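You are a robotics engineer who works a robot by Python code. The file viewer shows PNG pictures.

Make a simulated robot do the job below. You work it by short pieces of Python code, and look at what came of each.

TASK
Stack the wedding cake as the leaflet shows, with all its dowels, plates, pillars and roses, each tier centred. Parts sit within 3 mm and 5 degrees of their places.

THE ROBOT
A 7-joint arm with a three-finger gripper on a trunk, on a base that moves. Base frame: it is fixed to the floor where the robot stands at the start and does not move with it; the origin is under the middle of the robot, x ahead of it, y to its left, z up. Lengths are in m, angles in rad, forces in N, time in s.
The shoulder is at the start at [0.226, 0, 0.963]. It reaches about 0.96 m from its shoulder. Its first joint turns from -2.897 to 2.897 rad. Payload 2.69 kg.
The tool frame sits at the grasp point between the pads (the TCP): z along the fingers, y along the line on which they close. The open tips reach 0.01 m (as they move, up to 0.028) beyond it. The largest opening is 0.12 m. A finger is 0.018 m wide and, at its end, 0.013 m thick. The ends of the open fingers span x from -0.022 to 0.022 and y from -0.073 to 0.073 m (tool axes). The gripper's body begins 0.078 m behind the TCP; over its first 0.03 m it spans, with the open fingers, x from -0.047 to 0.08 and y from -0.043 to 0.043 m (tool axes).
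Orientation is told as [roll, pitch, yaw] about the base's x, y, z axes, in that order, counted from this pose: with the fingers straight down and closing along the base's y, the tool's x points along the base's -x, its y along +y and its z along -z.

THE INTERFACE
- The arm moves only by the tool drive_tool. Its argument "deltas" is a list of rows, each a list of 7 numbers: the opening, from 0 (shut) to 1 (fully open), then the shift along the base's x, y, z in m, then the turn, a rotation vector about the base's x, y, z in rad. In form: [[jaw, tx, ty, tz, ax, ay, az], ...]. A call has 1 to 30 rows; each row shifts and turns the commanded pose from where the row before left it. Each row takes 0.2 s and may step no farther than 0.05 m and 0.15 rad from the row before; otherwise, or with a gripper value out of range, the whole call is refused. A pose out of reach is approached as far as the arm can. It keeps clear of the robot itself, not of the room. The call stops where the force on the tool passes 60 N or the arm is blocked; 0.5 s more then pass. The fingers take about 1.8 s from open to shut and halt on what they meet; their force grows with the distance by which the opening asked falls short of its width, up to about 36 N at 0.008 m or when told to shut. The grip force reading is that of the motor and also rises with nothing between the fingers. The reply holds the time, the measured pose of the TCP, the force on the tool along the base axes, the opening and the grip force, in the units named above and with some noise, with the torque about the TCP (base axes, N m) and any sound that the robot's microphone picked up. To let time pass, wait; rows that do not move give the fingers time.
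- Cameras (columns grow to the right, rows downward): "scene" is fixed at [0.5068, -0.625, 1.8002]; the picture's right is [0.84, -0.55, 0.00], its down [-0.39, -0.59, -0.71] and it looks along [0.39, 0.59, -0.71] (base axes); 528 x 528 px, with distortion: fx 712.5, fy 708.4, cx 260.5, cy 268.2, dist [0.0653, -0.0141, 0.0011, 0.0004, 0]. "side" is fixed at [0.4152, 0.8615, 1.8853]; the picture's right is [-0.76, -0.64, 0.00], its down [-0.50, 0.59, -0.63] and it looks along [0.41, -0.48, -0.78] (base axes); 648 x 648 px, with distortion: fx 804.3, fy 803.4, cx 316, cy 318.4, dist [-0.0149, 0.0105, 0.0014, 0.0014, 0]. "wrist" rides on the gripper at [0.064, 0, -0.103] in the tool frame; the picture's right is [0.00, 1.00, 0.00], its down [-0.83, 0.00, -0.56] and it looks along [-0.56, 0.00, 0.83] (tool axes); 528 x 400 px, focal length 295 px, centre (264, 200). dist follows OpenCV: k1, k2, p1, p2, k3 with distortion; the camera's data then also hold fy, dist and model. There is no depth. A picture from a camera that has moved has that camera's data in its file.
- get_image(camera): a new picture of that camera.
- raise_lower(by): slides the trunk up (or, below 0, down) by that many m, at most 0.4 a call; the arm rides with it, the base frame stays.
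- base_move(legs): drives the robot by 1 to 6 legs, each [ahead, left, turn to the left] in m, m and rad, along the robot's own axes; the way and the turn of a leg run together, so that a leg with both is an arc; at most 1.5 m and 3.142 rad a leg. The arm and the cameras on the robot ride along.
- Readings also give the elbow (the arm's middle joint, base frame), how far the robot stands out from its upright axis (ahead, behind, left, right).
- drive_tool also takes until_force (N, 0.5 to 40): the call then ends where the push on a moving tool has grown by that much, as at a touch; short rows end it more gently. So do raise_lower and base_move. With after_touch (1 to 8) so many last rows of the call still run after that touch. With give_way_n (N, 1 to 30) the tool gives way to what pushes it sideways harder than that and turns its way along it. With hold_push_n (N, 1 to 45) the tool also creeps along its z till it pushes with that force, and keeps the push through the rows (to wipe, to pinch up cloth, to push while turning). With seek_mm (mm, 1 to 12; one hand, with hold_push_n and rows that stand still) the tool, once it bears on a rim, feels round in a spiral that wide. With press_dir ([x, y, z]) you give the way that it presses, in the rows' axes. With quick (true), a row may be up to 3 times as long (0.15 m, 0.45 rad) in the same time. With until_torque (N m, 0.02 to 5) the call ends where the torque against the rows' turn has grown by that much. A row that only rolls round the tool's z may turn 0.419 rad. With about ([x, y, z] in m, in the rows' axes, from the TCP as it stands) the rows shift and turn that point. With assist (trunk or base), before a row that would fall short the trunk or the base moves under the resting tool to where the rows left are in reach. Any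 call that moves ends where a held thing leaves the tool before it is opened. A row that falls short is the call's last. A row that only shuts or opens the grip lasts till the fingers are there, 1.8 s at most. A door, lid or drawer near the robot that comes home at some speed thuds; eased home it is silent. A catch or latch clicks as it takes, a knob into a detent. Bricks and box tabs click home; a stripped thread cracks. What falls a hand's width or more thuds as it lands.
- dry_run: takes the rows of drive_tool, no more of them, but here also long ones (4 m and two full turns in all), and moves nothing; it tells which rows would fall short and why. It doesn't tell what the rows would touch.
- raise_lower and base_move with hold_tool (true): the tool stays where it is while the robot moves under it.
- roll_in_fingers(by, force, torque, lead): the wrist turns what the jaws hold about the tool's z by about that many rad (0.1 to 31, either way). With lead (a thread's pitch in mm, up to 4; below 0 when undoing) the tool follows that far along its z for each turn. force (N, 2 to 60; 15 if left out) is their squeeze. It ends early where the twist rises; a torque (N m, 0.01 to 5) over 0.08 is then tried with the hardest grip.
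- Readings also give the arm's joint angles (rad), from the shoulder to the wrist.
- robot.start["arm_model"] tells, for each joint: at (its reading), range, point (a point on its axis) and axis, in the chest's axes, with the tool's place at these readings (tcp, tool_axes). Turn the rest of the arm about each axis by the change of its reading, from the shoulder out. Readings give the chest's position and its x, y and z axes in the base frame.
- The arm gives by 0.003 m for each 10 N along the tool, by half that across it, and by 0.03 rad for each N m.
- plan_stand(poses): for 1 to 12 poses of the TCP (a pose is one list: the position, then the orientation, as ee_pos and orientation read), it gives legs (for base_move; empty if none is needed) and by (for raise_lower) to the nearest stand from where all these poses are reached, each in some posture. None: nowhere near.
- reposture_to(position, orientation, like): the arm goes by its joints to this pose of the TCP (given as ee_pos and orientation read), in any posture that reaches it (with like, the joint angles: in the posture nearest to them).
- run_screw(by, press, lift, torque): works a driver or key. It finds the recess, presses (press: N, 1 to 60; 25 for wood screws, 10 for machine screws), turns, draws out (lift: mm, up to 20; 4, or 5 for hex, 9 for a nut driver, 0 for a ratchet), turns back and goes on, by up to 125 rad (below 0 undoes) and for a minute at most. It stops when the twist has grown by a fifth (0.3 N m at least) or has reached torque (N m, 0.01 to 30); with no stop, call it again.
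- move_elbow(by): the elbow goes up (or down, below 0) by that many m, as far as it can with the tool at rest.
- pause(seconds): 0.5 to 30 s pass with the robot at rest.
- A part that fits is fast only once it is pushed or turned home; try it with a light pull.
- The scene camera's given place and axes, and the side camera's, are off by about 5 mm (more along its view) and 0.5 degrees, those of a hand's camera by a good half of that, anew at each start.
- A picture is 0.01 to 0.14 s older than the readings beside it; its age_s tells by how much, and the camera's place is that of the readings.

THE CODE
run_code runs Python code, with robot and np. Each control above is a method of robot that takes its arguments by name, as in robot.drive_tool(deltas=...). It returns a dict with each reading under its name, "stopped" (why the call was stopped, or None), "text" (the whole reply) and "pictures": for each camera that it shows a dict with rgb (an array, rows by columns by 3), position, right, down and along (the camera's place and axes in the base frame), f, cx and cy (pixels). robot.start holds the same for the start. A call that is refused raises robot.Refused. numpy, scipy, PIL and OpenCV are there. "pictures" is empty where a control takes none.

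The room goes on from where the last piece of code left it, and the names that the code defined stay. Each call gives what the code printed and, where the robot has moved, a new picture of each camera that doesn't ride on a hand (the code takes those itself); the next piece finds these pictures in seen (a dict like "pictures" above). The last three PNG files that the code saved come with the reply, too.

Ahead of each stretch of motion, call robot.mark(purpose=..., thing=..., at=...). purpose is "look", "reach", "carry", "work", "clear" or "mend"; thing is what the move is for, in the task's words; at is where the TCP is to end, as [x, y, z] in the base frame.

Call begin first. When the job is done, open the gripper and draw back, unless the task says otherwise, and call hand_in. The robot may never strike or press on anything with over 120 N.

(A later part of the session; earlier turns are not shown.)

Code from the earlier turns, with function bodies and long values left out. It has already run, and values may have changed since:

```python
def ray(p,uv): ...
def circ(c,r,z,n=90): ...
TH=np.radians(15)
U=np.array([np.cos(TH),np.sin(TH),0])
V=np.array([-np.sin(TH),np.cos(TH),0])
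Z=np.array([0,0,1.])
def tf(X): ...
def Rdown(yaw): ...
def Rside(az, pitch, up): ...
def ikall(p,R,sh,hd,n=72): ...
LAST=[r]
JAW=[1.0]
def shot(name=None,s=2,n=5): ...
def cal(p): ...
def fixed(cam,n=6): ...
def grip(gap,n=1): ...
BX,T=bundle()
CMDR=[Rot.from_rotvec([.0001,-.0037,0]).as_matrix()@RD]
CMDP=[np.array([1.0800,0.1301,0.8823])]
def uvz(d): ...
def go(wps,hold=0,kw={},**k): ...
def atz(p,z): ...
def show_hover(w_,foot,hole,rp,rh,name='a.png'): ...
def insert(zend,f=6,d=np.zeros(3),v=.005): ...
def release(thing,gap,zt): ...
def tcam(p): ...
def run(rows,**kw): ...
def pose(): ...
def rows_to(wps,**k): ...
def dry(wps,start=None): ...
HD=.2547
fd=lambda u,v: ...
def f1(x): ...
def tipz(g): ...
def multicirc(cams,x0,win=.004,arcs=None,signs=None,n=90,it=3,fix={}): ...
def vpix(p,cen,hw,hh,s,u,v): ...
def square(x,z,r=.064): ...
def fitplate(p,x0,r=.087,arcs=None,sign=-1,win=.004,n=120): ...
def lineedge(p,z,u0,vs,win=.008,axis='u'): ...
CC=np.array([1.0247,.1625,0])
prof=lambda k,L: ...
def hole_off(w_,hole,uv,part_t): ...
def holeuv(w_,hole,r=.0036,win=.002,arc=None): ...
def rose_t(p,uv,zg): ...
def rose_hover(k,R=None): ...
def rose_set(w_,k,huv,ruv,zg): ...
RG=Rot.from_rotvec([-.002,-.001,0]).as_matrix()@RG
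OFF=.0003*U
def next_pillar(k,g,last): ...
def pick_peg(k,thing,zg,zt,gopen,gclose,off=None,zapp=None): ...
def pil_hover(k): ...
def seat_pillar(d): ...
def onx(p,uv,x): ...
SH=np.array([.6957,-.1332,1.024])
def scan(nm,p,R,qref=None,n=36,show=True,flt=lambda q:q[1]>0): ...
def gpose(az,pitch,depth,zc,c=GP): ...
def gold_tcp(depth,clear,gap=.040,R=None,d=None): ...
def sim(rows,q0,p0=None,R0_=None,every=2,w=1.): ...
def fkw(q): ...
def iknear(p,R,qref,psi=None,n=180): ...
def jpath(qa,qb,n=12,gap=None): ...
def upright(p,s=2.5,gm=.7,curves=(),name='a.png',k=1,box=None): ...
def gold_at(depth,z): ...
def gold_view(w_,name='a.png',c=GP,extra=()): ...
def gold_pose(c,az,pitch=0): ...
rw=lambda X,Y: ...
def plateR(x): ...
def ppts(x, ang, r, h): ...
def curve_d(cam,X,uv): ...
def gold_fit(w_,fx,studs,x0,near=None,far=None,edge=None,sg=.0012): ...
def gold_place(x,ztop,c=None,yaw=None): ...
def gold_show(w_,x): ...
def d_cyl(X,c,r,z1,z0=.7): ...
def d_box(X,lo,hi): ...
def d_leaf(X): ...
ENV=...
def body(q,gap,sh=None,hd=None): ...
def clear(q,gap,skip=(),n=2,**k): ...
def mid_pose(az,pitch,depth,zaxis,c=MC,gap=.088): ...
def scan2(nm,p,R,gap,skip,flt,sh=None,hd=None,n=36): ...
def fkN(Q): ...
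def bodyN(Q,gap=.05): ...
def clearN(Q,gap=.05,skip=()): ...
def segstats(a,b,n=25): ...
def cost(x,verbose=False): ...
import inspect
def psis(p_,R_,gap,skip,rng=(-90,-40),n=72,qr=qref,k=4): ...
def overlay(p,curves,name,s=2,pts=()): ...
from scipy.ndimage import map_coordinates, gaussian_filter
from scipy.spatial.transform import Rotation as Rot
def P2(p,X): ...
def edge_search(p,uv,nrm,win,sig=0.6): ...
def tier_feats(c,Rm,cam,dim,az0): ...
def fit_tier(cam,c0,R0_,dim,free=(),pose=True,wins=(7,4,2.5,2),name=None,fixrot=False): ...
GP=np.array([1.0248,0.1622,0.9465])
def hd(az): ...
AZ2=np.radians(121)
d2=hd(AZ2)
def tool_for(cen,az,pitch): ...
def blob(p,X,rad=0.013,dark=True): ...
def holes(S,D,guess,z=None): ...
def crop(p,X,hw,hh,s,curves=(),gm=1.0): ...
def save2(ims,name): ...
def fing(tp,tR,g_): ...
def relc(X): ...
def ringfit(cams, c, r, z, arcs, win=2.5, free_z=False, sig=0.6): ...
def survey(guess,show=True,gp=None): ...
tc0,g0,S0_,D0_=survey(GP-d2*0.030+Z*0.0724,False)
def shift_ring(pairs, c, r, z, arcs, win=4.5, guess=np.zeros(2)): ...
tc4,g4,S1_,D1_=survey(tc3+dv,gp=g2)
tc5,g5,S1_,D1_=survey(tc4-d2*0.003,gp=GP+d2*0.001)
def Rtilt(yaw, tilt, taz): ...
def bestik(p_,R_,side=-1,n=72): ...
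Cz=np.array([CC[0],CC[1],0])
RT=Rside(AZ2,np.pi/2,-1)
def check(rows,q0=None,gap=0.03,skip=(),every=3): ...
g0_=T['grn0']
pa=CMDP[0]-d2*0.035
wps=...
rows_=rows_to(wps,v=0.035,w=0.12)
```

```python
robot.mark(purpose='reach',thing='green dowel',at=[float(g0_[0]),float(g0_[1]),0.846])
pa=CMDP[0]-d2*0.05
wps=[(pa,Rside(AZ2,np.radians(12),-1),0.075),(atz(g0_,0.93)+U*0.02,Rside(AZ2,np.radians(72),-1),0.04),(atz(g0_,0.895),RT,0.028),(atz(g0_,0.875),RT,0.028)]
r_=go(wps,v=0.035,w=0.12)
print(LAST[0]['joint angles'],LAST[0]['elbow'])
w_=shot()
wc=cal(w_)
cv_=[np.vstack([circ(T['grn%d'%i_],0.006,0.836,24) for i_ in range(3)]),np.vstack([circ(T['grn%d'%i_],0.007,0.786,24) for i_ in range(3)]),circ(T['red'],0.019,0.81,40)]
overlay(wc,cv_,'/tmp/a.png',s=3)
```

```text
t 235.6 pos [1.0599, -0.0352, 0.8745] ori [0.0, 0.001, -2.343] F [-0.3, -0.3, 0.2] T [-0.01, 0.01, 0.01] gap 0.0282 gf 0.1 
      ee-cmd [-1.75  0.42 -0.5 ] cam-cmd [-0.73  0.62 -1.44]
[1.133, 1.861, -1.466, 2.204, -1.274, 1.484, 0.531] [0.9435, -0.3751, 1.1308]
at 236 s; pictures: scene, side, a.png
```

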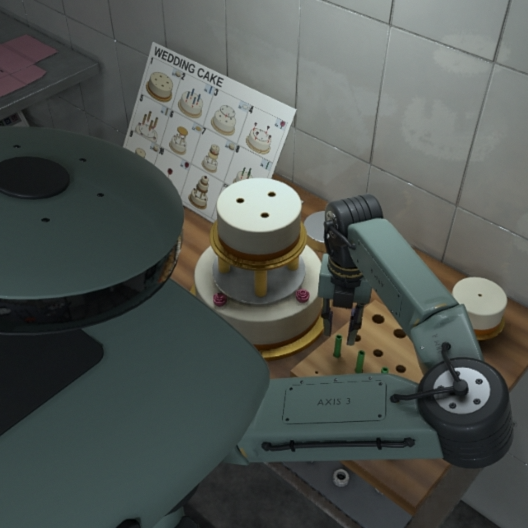

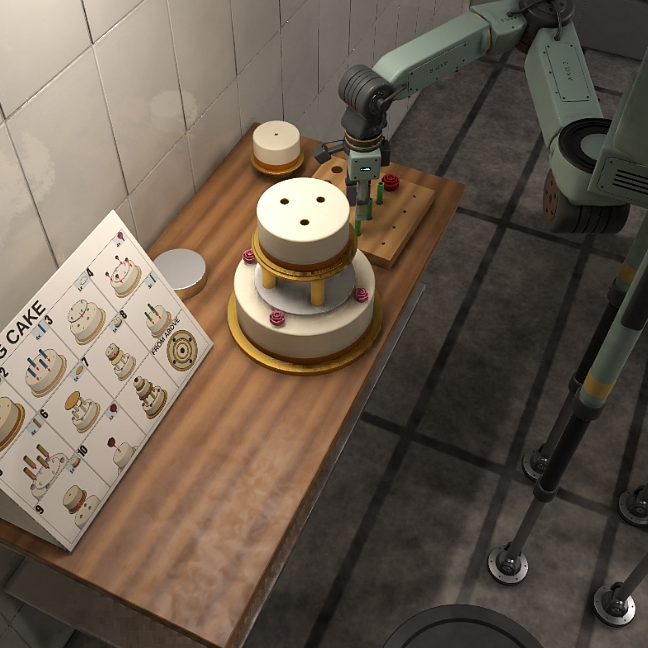

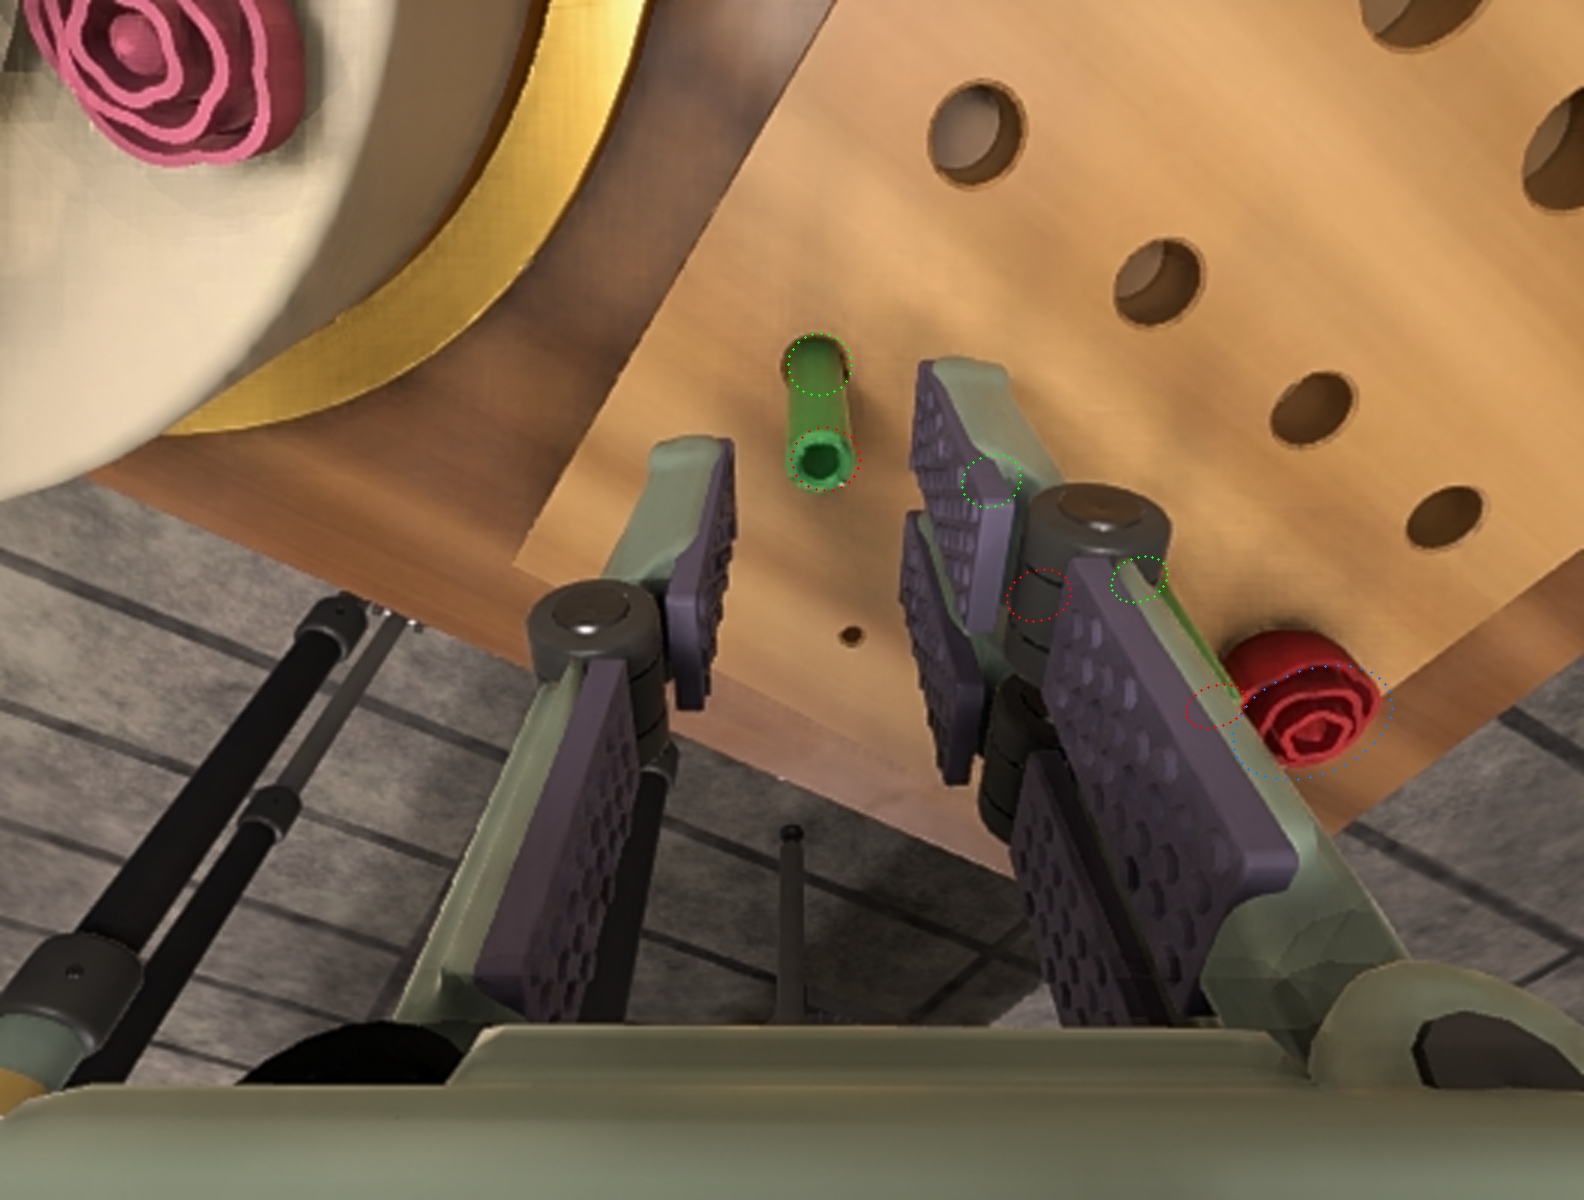

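```python
def tool_at(w__,uv3,ztool):
    ct=tcam(w__); uv=(np.array(uv3,float)+.5)/3-.5
    d_=np.asarray(ray(ct,uv)).reshape(-1)[-3:]; o_=np.asarray(ct['position'])
    return o_+d_*(ztool-o_[2])/d_[2]
e_=tool_at(w_,(820,460),w_['tool'][0][2]-0.836); print(e_)
S_=fixed('scene'); D_=fixed('side')
HM=holes(S_,D_,[tc5+hd(np.radians(a_))*0.033 for a_ in (0,120,240)])[:,0]; print(HM, HM.mean(0))
print([np.degrees(np.arctan2((x-HM.mean(0))@V,(x-HM.mean(0))@U)).round(1) for x in HM])
corr=RT@np.r_[e_[:2],0]
pg=atz(CMDP[0]+corr,0.8455)
r_=go([(pg,RT,0.028)],v=0.014)
r_=grip(0.005)
wgrip=shot('/tmp/a.png',s=3)
def carry_wps(tgt,zh,zup=1.125):
    p_=CMDP[0]
    return [(atz(p_,0.90),RT,None),(atz(p_,1.04),RT,None),(atz(p_+(tgt-p_)*0.35,zup-0.003),RT,None),(atz(p_+(tgt-p_)*0.85,zup-0.003),RT,None),(atz(tgt,zh),RT,None)]
wps=carry_wps(HM[0],1.111)
rows_=rows_to(wps,v=0.035)
qn=check(rows_,every=2)
print(robot.dry_run(deltas=[list(map(float,x)) for x in rows_])['text'])
```

```text
[ 0.0006 -0.0001  0.0383]
[[1.0568 0.1713 1.0189]
 [1.0019 0.1868 1.0191]
 [1.0159 0.1314 1.0189]] [1.0249 0.1632 1.019 ]
[np.float64(-0.8), np.float64(119.2), np.float64(-120.8)]
t 236.7 pos [1.0615, -0.0348, 0.8456] ori [-0.002, -0.001, -2.343] F [0.5, -0.1, 1.0] T [-0.01, 0.01, 0.0] gap 0.0282 gf 0.0 
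      ee-cmd [ 0.28 -0.31  0.1 ] cam-cmd [0.52 0.77 0.47]
t 237.8 pos [1.0614, -0.0347, 0.8456] ori [-0.002, 0.001, -2.343] F [0.0, -1.4, 0.5] T [-0.01, 0.03, 0.03] gap 0.0096 gf 23.4 
   > mean force: [-0.09, -0.05, 0.2]
      ee-cmd [-0.03 -0.27 -0.06] cam-cmd [0.31 0.79 0.3 ]
0 [-0.015 -0.201  0.852] [ 1.13  1.83 -1.51  2.22 -1.33  1.46  0.54] m0.33 -78 [(-0.004, 'green', 'finger'), (0.038, 'rack', 'finger')]
2 [-0.015 -0.201  0.9  ] [ 1.14  1.88 -1.4   2.18 -1.22  1.52  0.51] m0.28 -78 [(0.036, 'green', 'finger'), (0.051, 'upper', 'body')]
4 [-0.015 -0.201  0.966] [ 1.13  1.91 -1.25  2.1  -1.11  1.66  0.5 ] m0.25 -81 [(0.056, 'upper', 'body'), (0.09, 'cake', 'finger')]
6 [-0.015 -0.2    1.032] [ 1.1   1.95 -1.12  1.99 -1.03  1.79  0.49] m0.21 -84 [(0.094, 'upper', 'finger'), (0.145, 'cake', 'finger')]
8 [-0.006 -0.164  1.084] [ 0.97  2.01 -1.07  1.85 -0.98  1.87  0.54] m0.14 -84 [(0.067, 'upper', 'finger'), (0.186, 'cake', 'finger')]
10 [ 0.005 -0.116  1.122] [ 0.8   2.07 -1.07  1.7  -0.97  1.93  0.6 ] m0.07 -84 [(0.075, 'upper', 'finger'), (0.222, 'cake', 'finger')]
12 [ 0.021 -0.052  1.122] [ 0.59  2.07 -1.13  1.6  -1.02  1.94  0.67] m0.07 -84 [(0.074, 'upper', 'finger'), (0.222, 'cake', 'finger')]
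14 [ 0.032 -0.008  1.113] [ 0.46  2.06 -1.19  1.52 -1.06  1.93  0.71] m0.08 -84 [(0.066, 'upper', 'finger'), (0.214, 'cake', 'finger')]
15 [ 0.033 -0.001  1.111] [ 0.44  2.06 -1.19  1.51 -1.07  1.93  0.71] m0.08 -84 [(0.063, 'upper', 'finger'), (0.211, 'cake', 'finger')]
every row is in reach
at 238 s; pictures: scene, side, a.png
```

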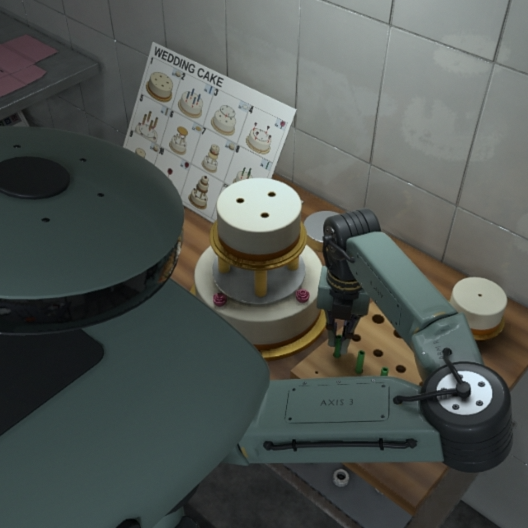

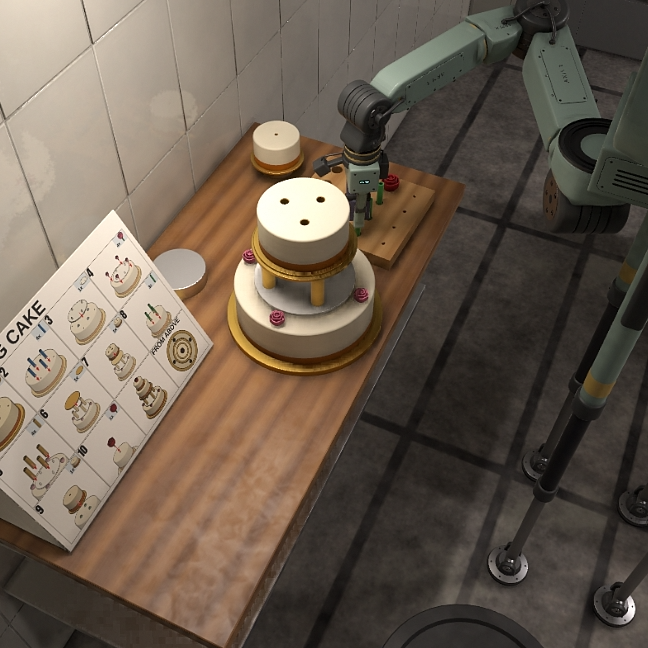

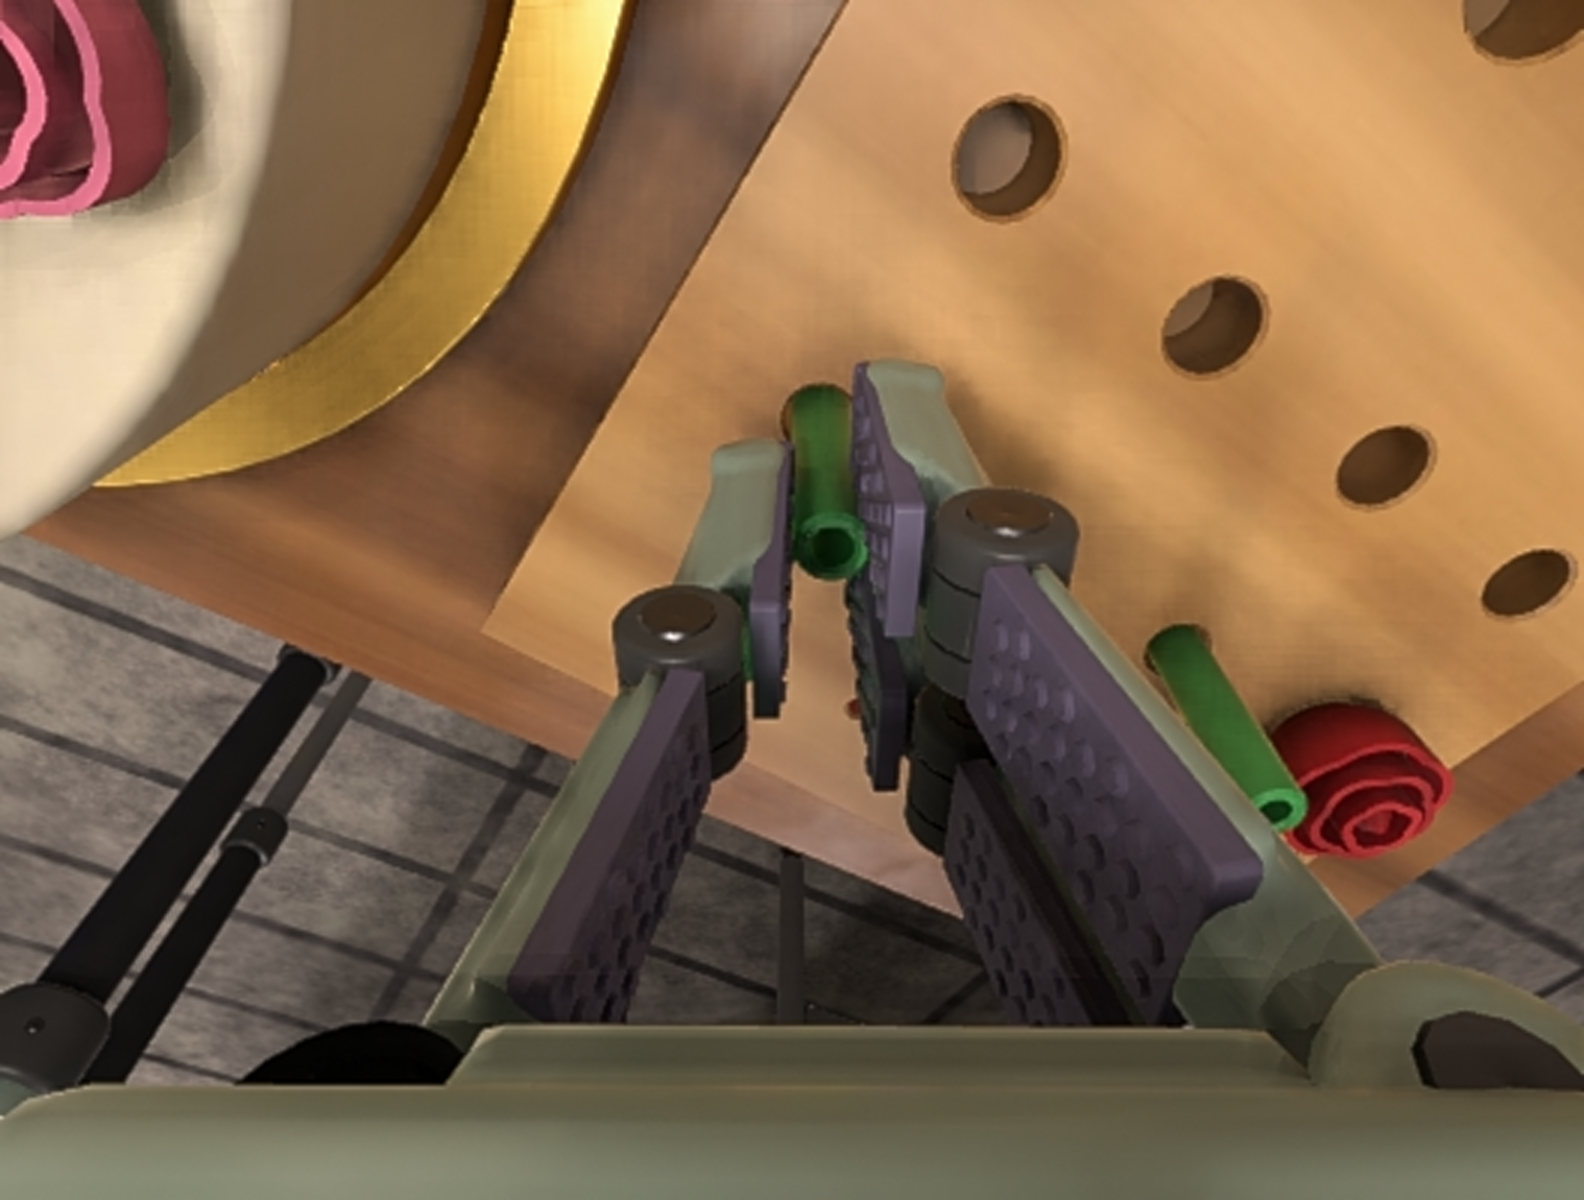

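```python
robot.mark(purpose='carry',thing='green dowel',at=[float(HM[0][0]),float(HM[0][1]),1.0505])
r_=go(carry_wps(HM[0],1.115),v=0.035)
print(LAST[0]['joint angles'],LAST[0]['elbow'],LAST[0]['chest position'])
def hover_view(hole,L=0.0825,rp=0.0058,rh=0.0068):
    w__=shot(); wc=cal(w__); tp,tR=w__['tool']
    foot=tp+tR@np.array([0,0,L])
    S_=fixed('scene'); D_=fixed('side')
    cv_=[circ(foot,rp,foot[2],20),circ(hole,rh,hole[2],20)]
    save2([crop(wc,hole+Z*0.008,45,50,9,cv_),crop(S_,hole+Z*0.02,22,30,15,cv_,0.8),crop(D_,hole+Z*0.02,22,30,15,cv_)],'/tmp/a.png')
    return w__,S_,D_
w_,S_,D_=hover_view(HM[0])
```

```text
t 241.5 pos [1.0574, 0.1707, 1.1145] ori [0.0, 0.002, -2.343] F [-0.1, -0.3, -0.6] T [0.01, -0.02, 0.02] gap 0.0096 gf 22.2 
      ee-cmd [ 0.39 -0.72 -0.5 ] cam-cmd [-0.24  0.38 -0.85]
[0.456, 2.114, -1.237, 1.503, -1.021, 1.888, 0.686] [1.0021, -0.1623, 1.2226] [0.5987, -0.1588, 1.024]
at 241 s; pictures: scene, side
```

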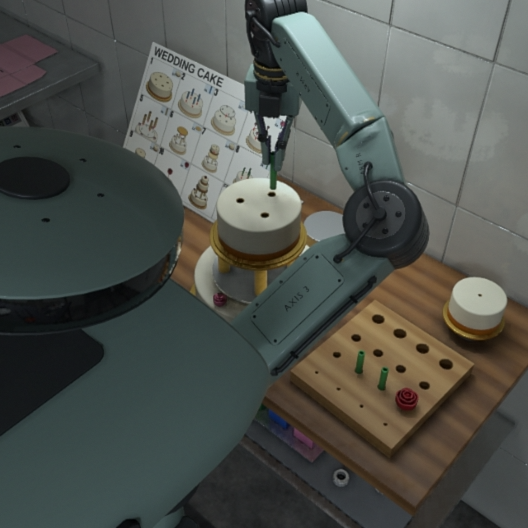

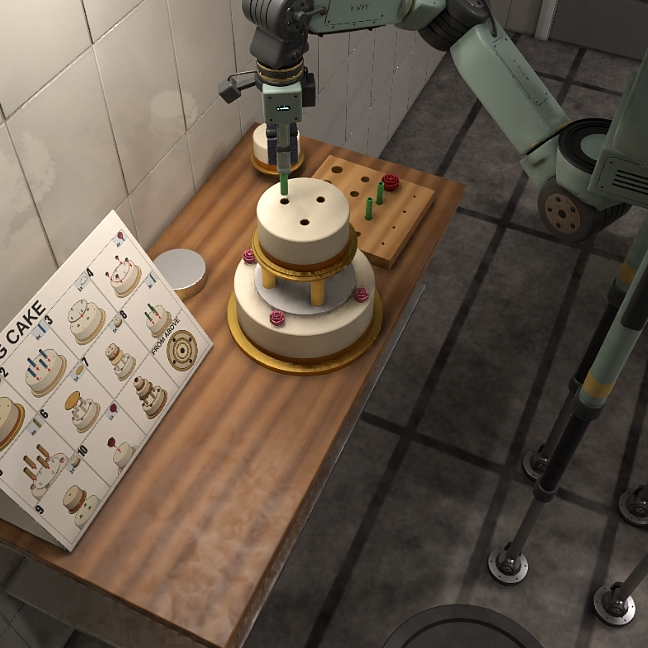

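```python
def hover_view(hole,L=0.0825,rp=0.0058,rh=0.0068):
    w__=shot(); wc=cal(w__); tp,tR=w__['tool']
    foot=tp+tR@np.array([0,0,L])
    S_=fixed('scene'); D_=fixed('side')
    cv_=[circ(foot,rp,foot[2],20),circ(hole,rh,hole[2],20)]
    save2([crop(wc,hole+Z*0.008,35,45,10,cv_),crop(S_,hole+Z*0.025,16,30,15,cv_,0.8),crop(D_,hole+Z*0.025,16,30,15,cv_)],'/tmp/a.png')
    return w__,S_,D_
w_,S_,D_=hover_view(HM[0])
```

```text
at 241 s; pictures: a.png
```

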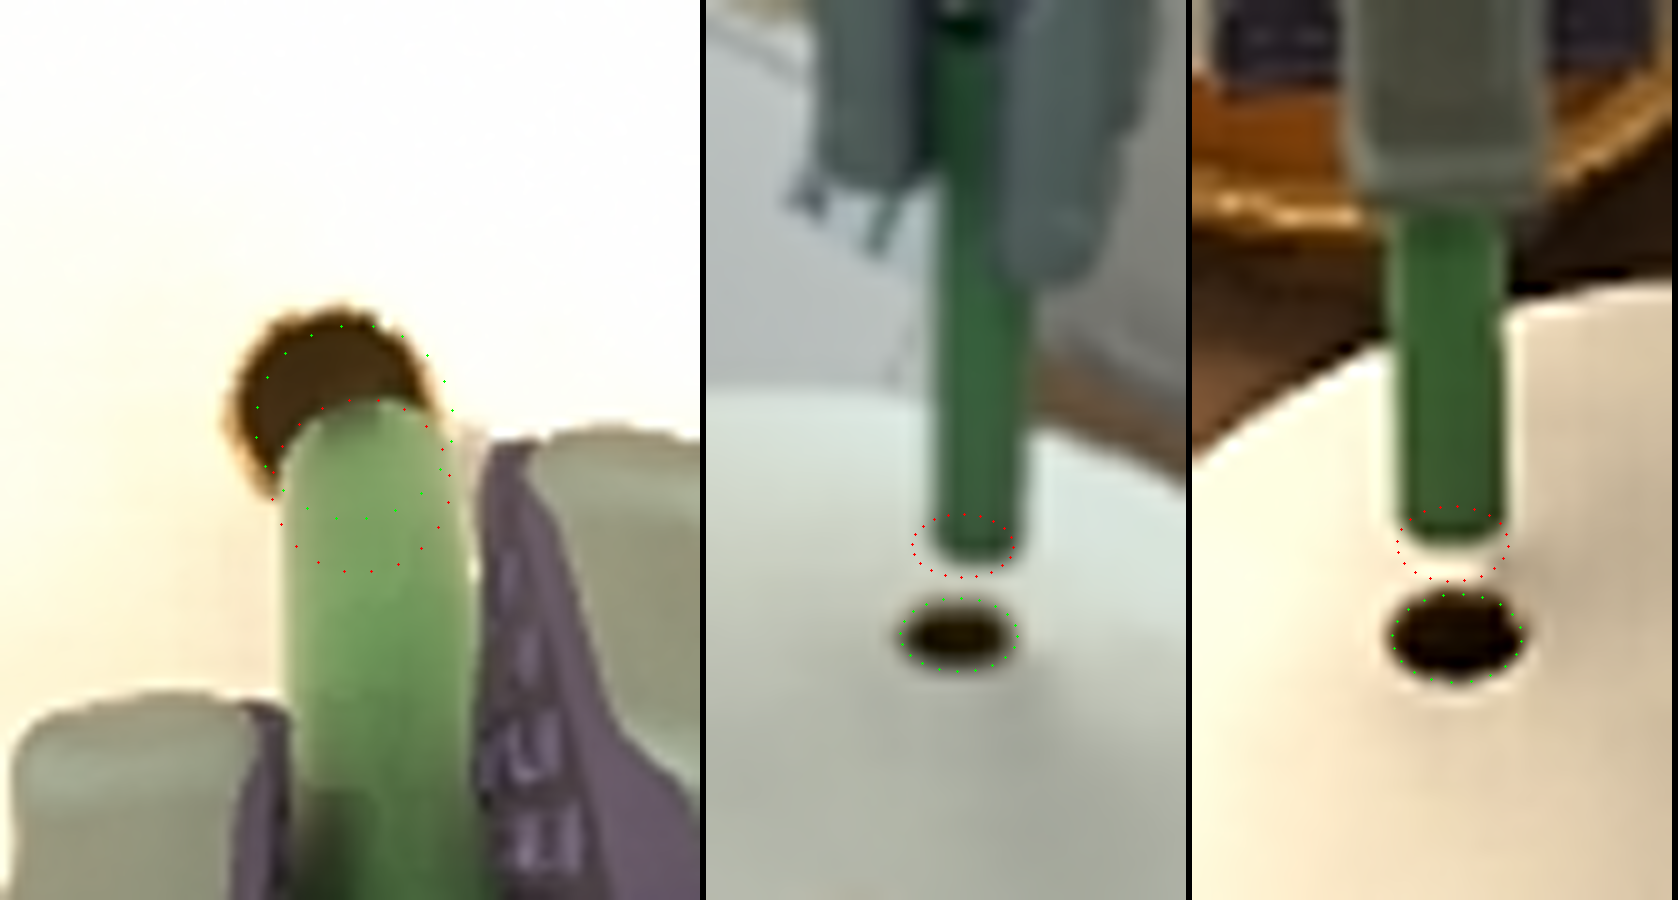

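```python
def green_axis(cams,xy,zs=(1.038,1.041,1.044,1.047,1.05)):
    A=[];B=[]
    for p in cams:
        im=np.asarray(p['f64'],float); rt=np.asarray(p['right'],float).copy(); rt[2]=0; rt/=np.linalg.norm(rt)
        offs=[]
        for z_ in zs:
            ts=np.arange(-0.012,0.01201,0.0001); X=np.r_[xy[:2],z_]+ts[:,None]*rt; uv=P2(p,X)
            pr=np.stack([map_coordinates(im[...,c_],[uv[:,1],uv[:,0]],order=1) for c_ in range(3)],-1)
            s_=pr[:,0]; mid=len(ts)//2; i0=mid-30+np.argmin(s_[mid-30:mid+30]); lo=s_[i0]
            def cross(dr):
                end=s_[:12].mean() if dr<0 else s_[-12:].mean()
                core=s_[max(0,min(len(s_)-1,i0))]; th=(end+core)/2+ (end-core)*0.05; i_=i0
                while 0<i_<len(ts)-1 and s_[i_]<th: i_+=dr
                return ts[i_]
            a_,b_=cross(-1),cross(1); offs.append(((a_+b_)/2,b_-a_))
        offs=np.array(offs); print('  off',(offs[:,0]*1e3).round(1),'w',(offs[:,1]*1e3).round(1))
        dv=np.r_[xy[:2],zs[2]]-np.asarray(p['position']); n_=np.array([dv[1],-dv[0]]); n_/=np.linalg.norm(n_); n_*=np.sign(n_@rt[:2])
        A.append(n_); B.append(np.median(offs[:,0])*(n_@rt[:2]))
    return np.r_[np.linalg.solve(np.array(A),np.array(B)),0]
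e_=green_axis([S_,D_],HM[0]); print('foot-hole world',e_*1e3,'tool',(e_@RT)*1e3)
```

```text
off [1.9 2.1 2.1 1.9 1.8] w [11.1 11.2 11.4 11.1 10.8]
  off [0.  0.  0.1 0.1 0.2] w [11.5 11.5 11.4 11.5 11.5]
foot-hole world [ 1.3002 -1.5482  0.    ] tool [-0.2105  2.0107 -0.    ]
at 241 s; pictures: none, as the robot has not moved
```

```python
GOFF=-(RT@np.array([-0.0002,0.0022,0]))
def slide_in(corr,zmid,zend):
    p_=CMDP[0]+corr
    r__=go([(atz(p_,zmid),RT,None)],v=0.005)
    return r__
p_=CMDP[0]+GOFF
r_=go([(atz(p_,1.1035),RT,None)],v=0.005)
w_,S_,D_=hover_view(HM[0],L=0.0795)
e_=green_axis([S_,D_],HM[0],zs=(1.030,1.033,1.036,1.039,1.042)); print('foot-hole world',e_*1e3,'tool',(e_@RT)*1e3)
if np.linalg.norm(e_)<0.001:
    r_=go([(atz(CMDP[0]-e_*0.7,1.099),RT,None),(atz(CMDP[0]-e_*0.7,1.051),RT,None)],kw=dict(until_force=4),v=0.005,blend=0.002)
    w_=shot('/tmp/b.png')
```

```text
t 242.4 pos [1.0549, 0.1726, 1.1038] ori [0.0, 0.002, -2.343] F [-0.1, -0.1, -0.1] T [0.02, 0.0, 0.02] gap 0.0096 gf 22.2 
      ee-cmd [-0.66 -0.05  0.3 ] cam-cmd [-0.43  1.14  0.96]
  off [0.2 0.2 0.2 0.2 0.2] w [11.1 10.9 11.  11.  11. ]
  off [0.3 0.2 0.3 0.4 0.3] w [11.7 11.7 11.5 11.4 11.4]
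foot-hole world [-0.0641 -0.4448  0.    ] tool [-0.3645  0.2629 -0.    ]
t 245.0 pos [1.0565, 0.1733, 1.0497] ori [0.0, 0.002, -2.341] F [0.0, -0.3, 0.0] T [-0.01, 0.02, 0.02] gap 0.0096 gf 22.3 
      ee-cmd [ 1.31 -0.35 -1.3 ] cam-cmd [-0.4   1.33 -0.67]
at 245 s; pictures: scene, side, a.png, b.png
```

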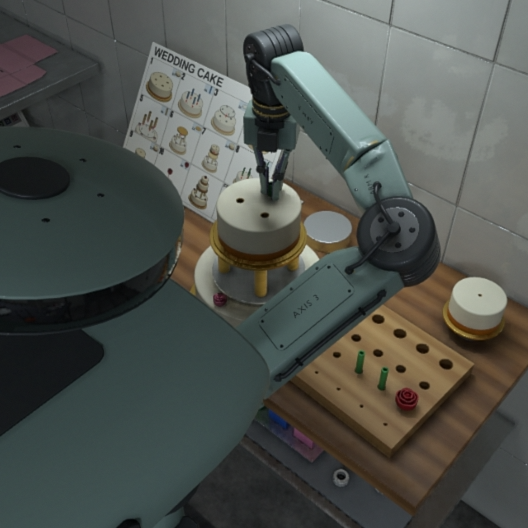

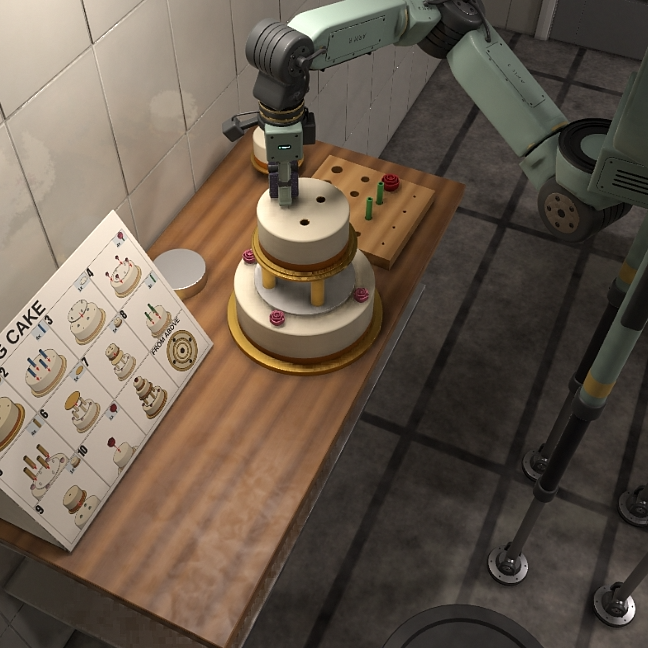

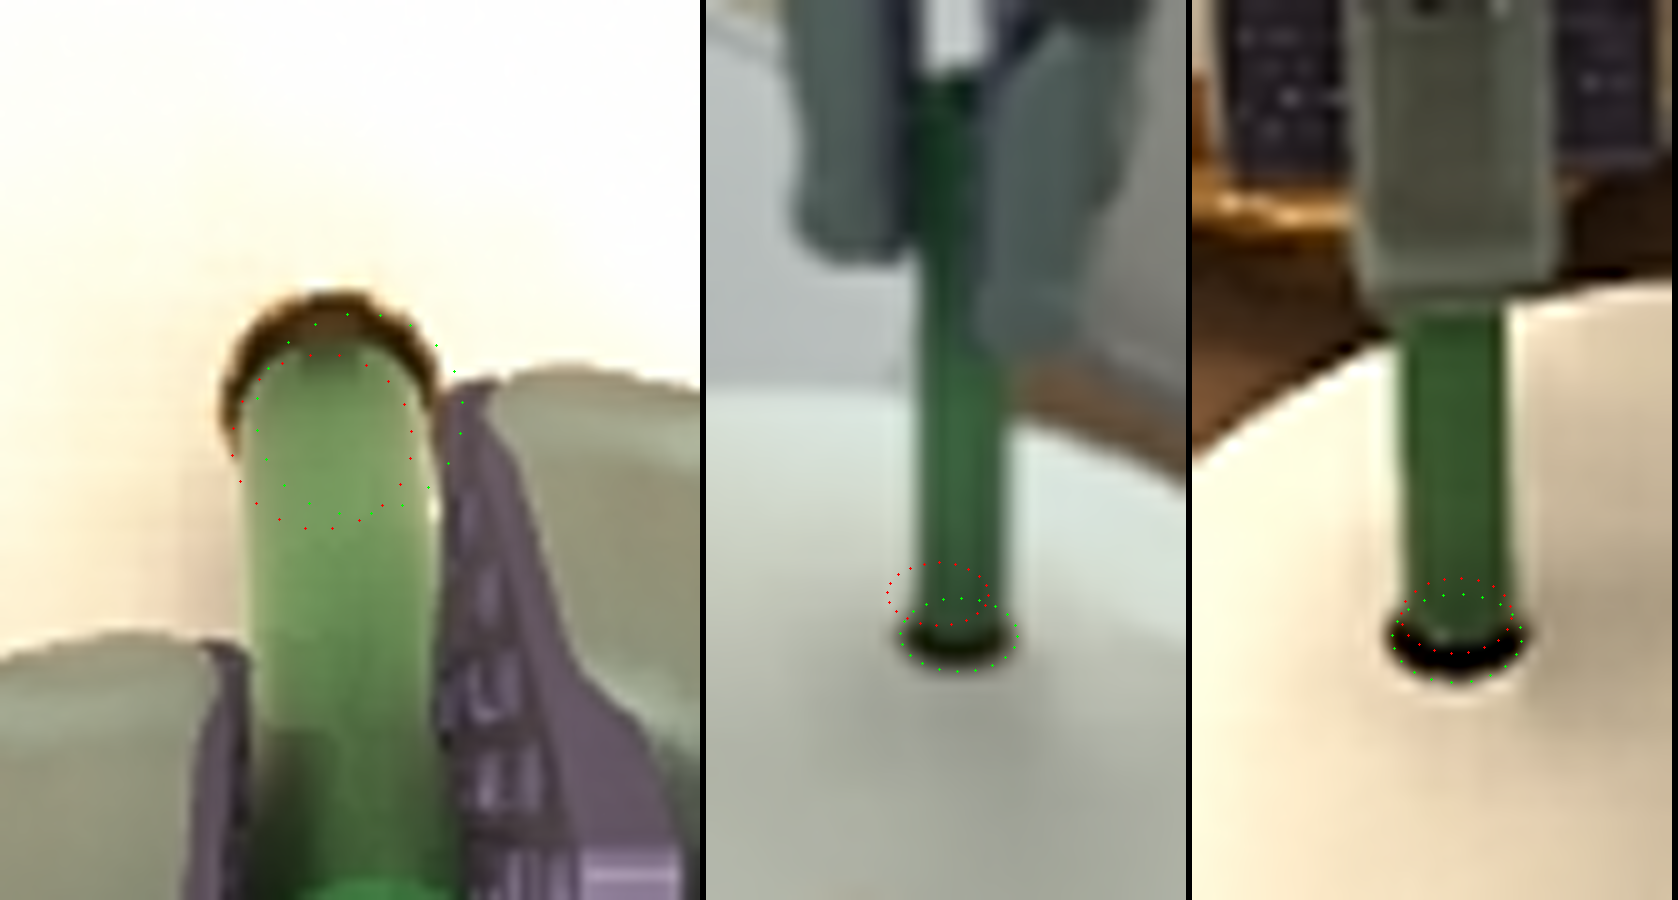

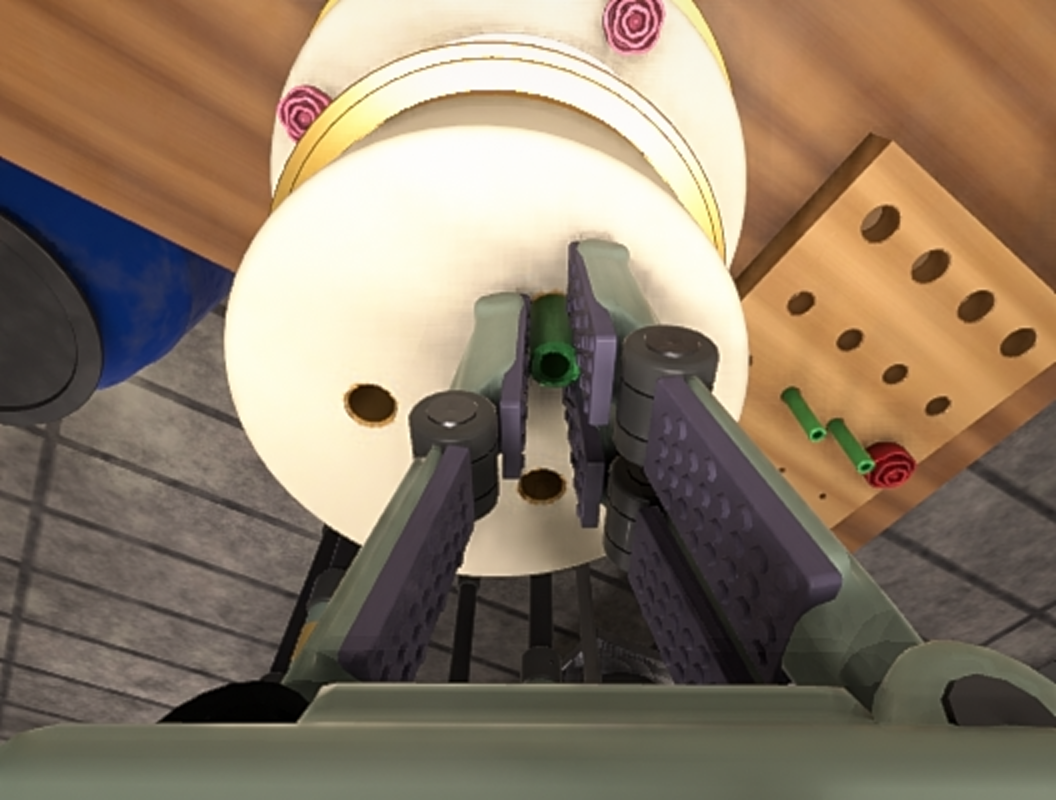

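```python
GOFF=CMDP[0]-HM[0]; GOFF[2]=0; print('offset used',GOFF*1e3)
robot.mark(purpose='clear',thing='green dowel',at=[float(x) for x in atz(CMDP[0],1.075)])
r_=grip(0.028)
w_=shot('/tmp/b.png')
def goto_green(k_):
    g__=T[k_]; p_=CMDP[0]
    robot.mark(purpose='reach',thing='green dowel',at=[float(g__[0]),float(g__[1]),0.8455])
    wps=[(atz(p_,1.08),RT,None),(atz(p_+(g__-p_)*0.65,1.08),RT,None),(atz(g__,1.0),RT,None),(atz(g__,0.875),RT,None)]
    r__=go(wps,v=0.04)
    w__=shot(); wc=cal(w__)
    overlay(wc,[circ(g__,0.006,0.836,24),circ(g__,0.007,0.786,24)],'/tmp/a.png',s=3)
    return w__
```

```text
offset used [-1.3553  2.3091  0.    ]
t 245.8 pos [1.0566, 0.1732, 1.0502] ori [0.0, 0.002, -2.341] F [0.3, 0.6, -0.4] T [-0.01, 0.03, 0.01] gap 0.0274 gf 0.1 
   > mean force: [-0.04, -0.24, -0.15]
      ee-cmd [ 0.97 -0.68 -0.12] cam-cmd [-0.72  1.    0.5 ]
at 246 s; pictures: scene, side, b.png
```

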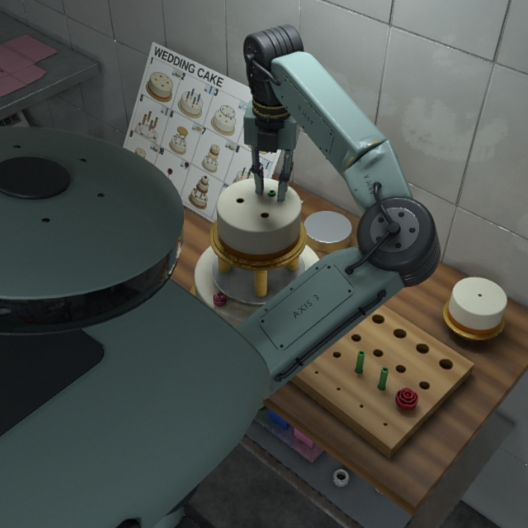

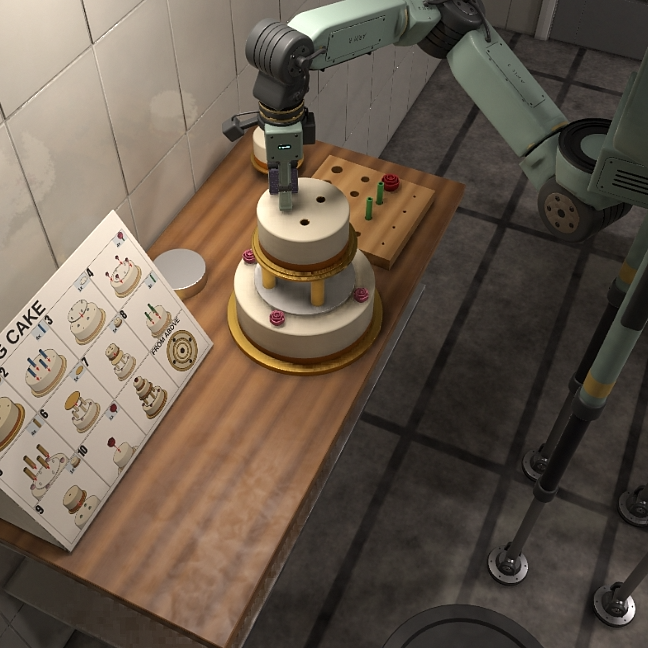

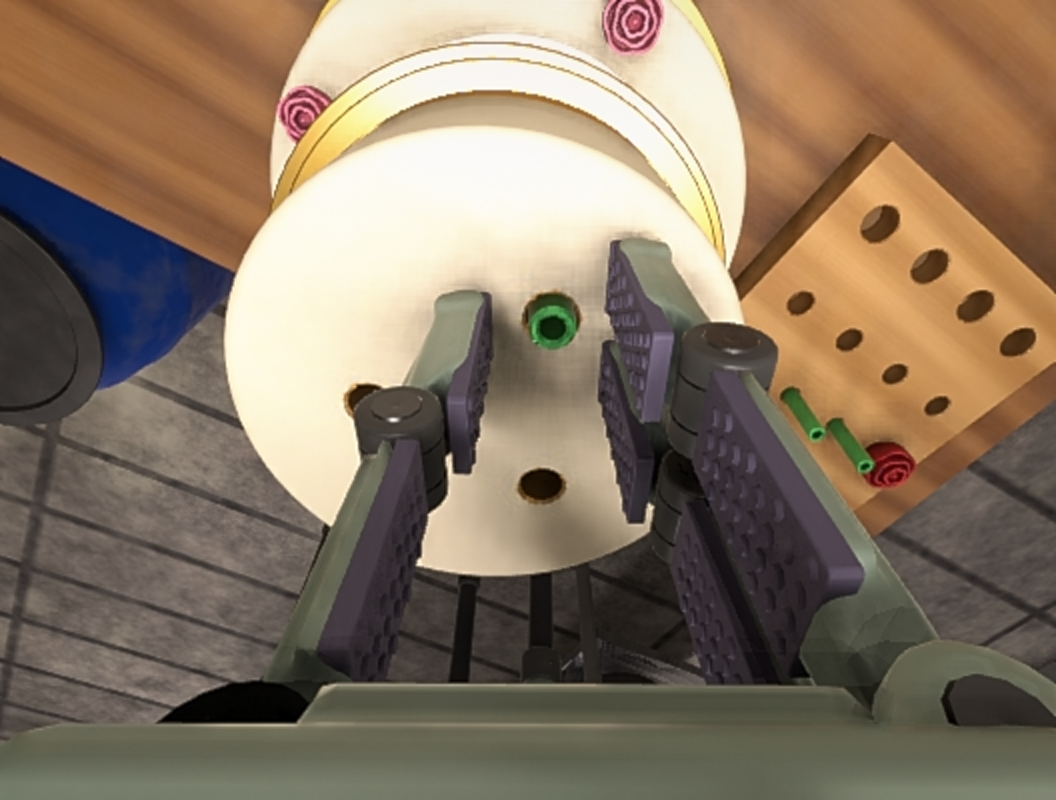

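```python
w_=goto_green('grn1')
print(LAST[0]['joint angles'],LAST[0]['elbow'])
def green_top(w__,X):
    # centre of the dark bore of a dowel's top in the wrist picture
    wc=cal(w__); uv=P2(wc,X)[0]; im=np.asarray(w__['f64'],float)[...,1]
    yy,xx=np.mgrid[0:im.shape[0],0:im.shape[1]]
    for _ in range(4):
        m_=np.hypot(xx-uv[0],yy-uv[1])<9; hi=np.percentile(im[m_],75); lo=im[m_].min()
        ww=np.clip((hi-im)/(hi-lo)*2-0.8,0,1)*m_; uv=np.array([(ww*xx).sum(),(ww*yy).sum()])/ww.sum()
    return (uv+.5)*3-.5
uv3=green_top(w_,T['grn1']); e_=tool_at(w_,uv3,w_['tool'][0][2]-0.836); print(uv3,e_)
```

```text
t 249.2 pos [1.0708, -0.085, 0.8754] ori [-0.002, 0.002, -2.343] F [0.5, 0.5, -0.5] T [0.02, 0.02, 0.04] gap 0.0274 gf 0.2 
      ee-cmd [-1.13 -0.24  0.4 ] cam-cmd [-1.1  -0.6   0.83]
[1.251, 1.738, -1.403, 2.203, -1.337, 1.604, 0.424] [0.9158, -0.4115, 1.0917]
[812.6321 452.9555] [ 0.0014 -0.0014  0.0395]
at 249 s; pictures: scene, side, a.png
```

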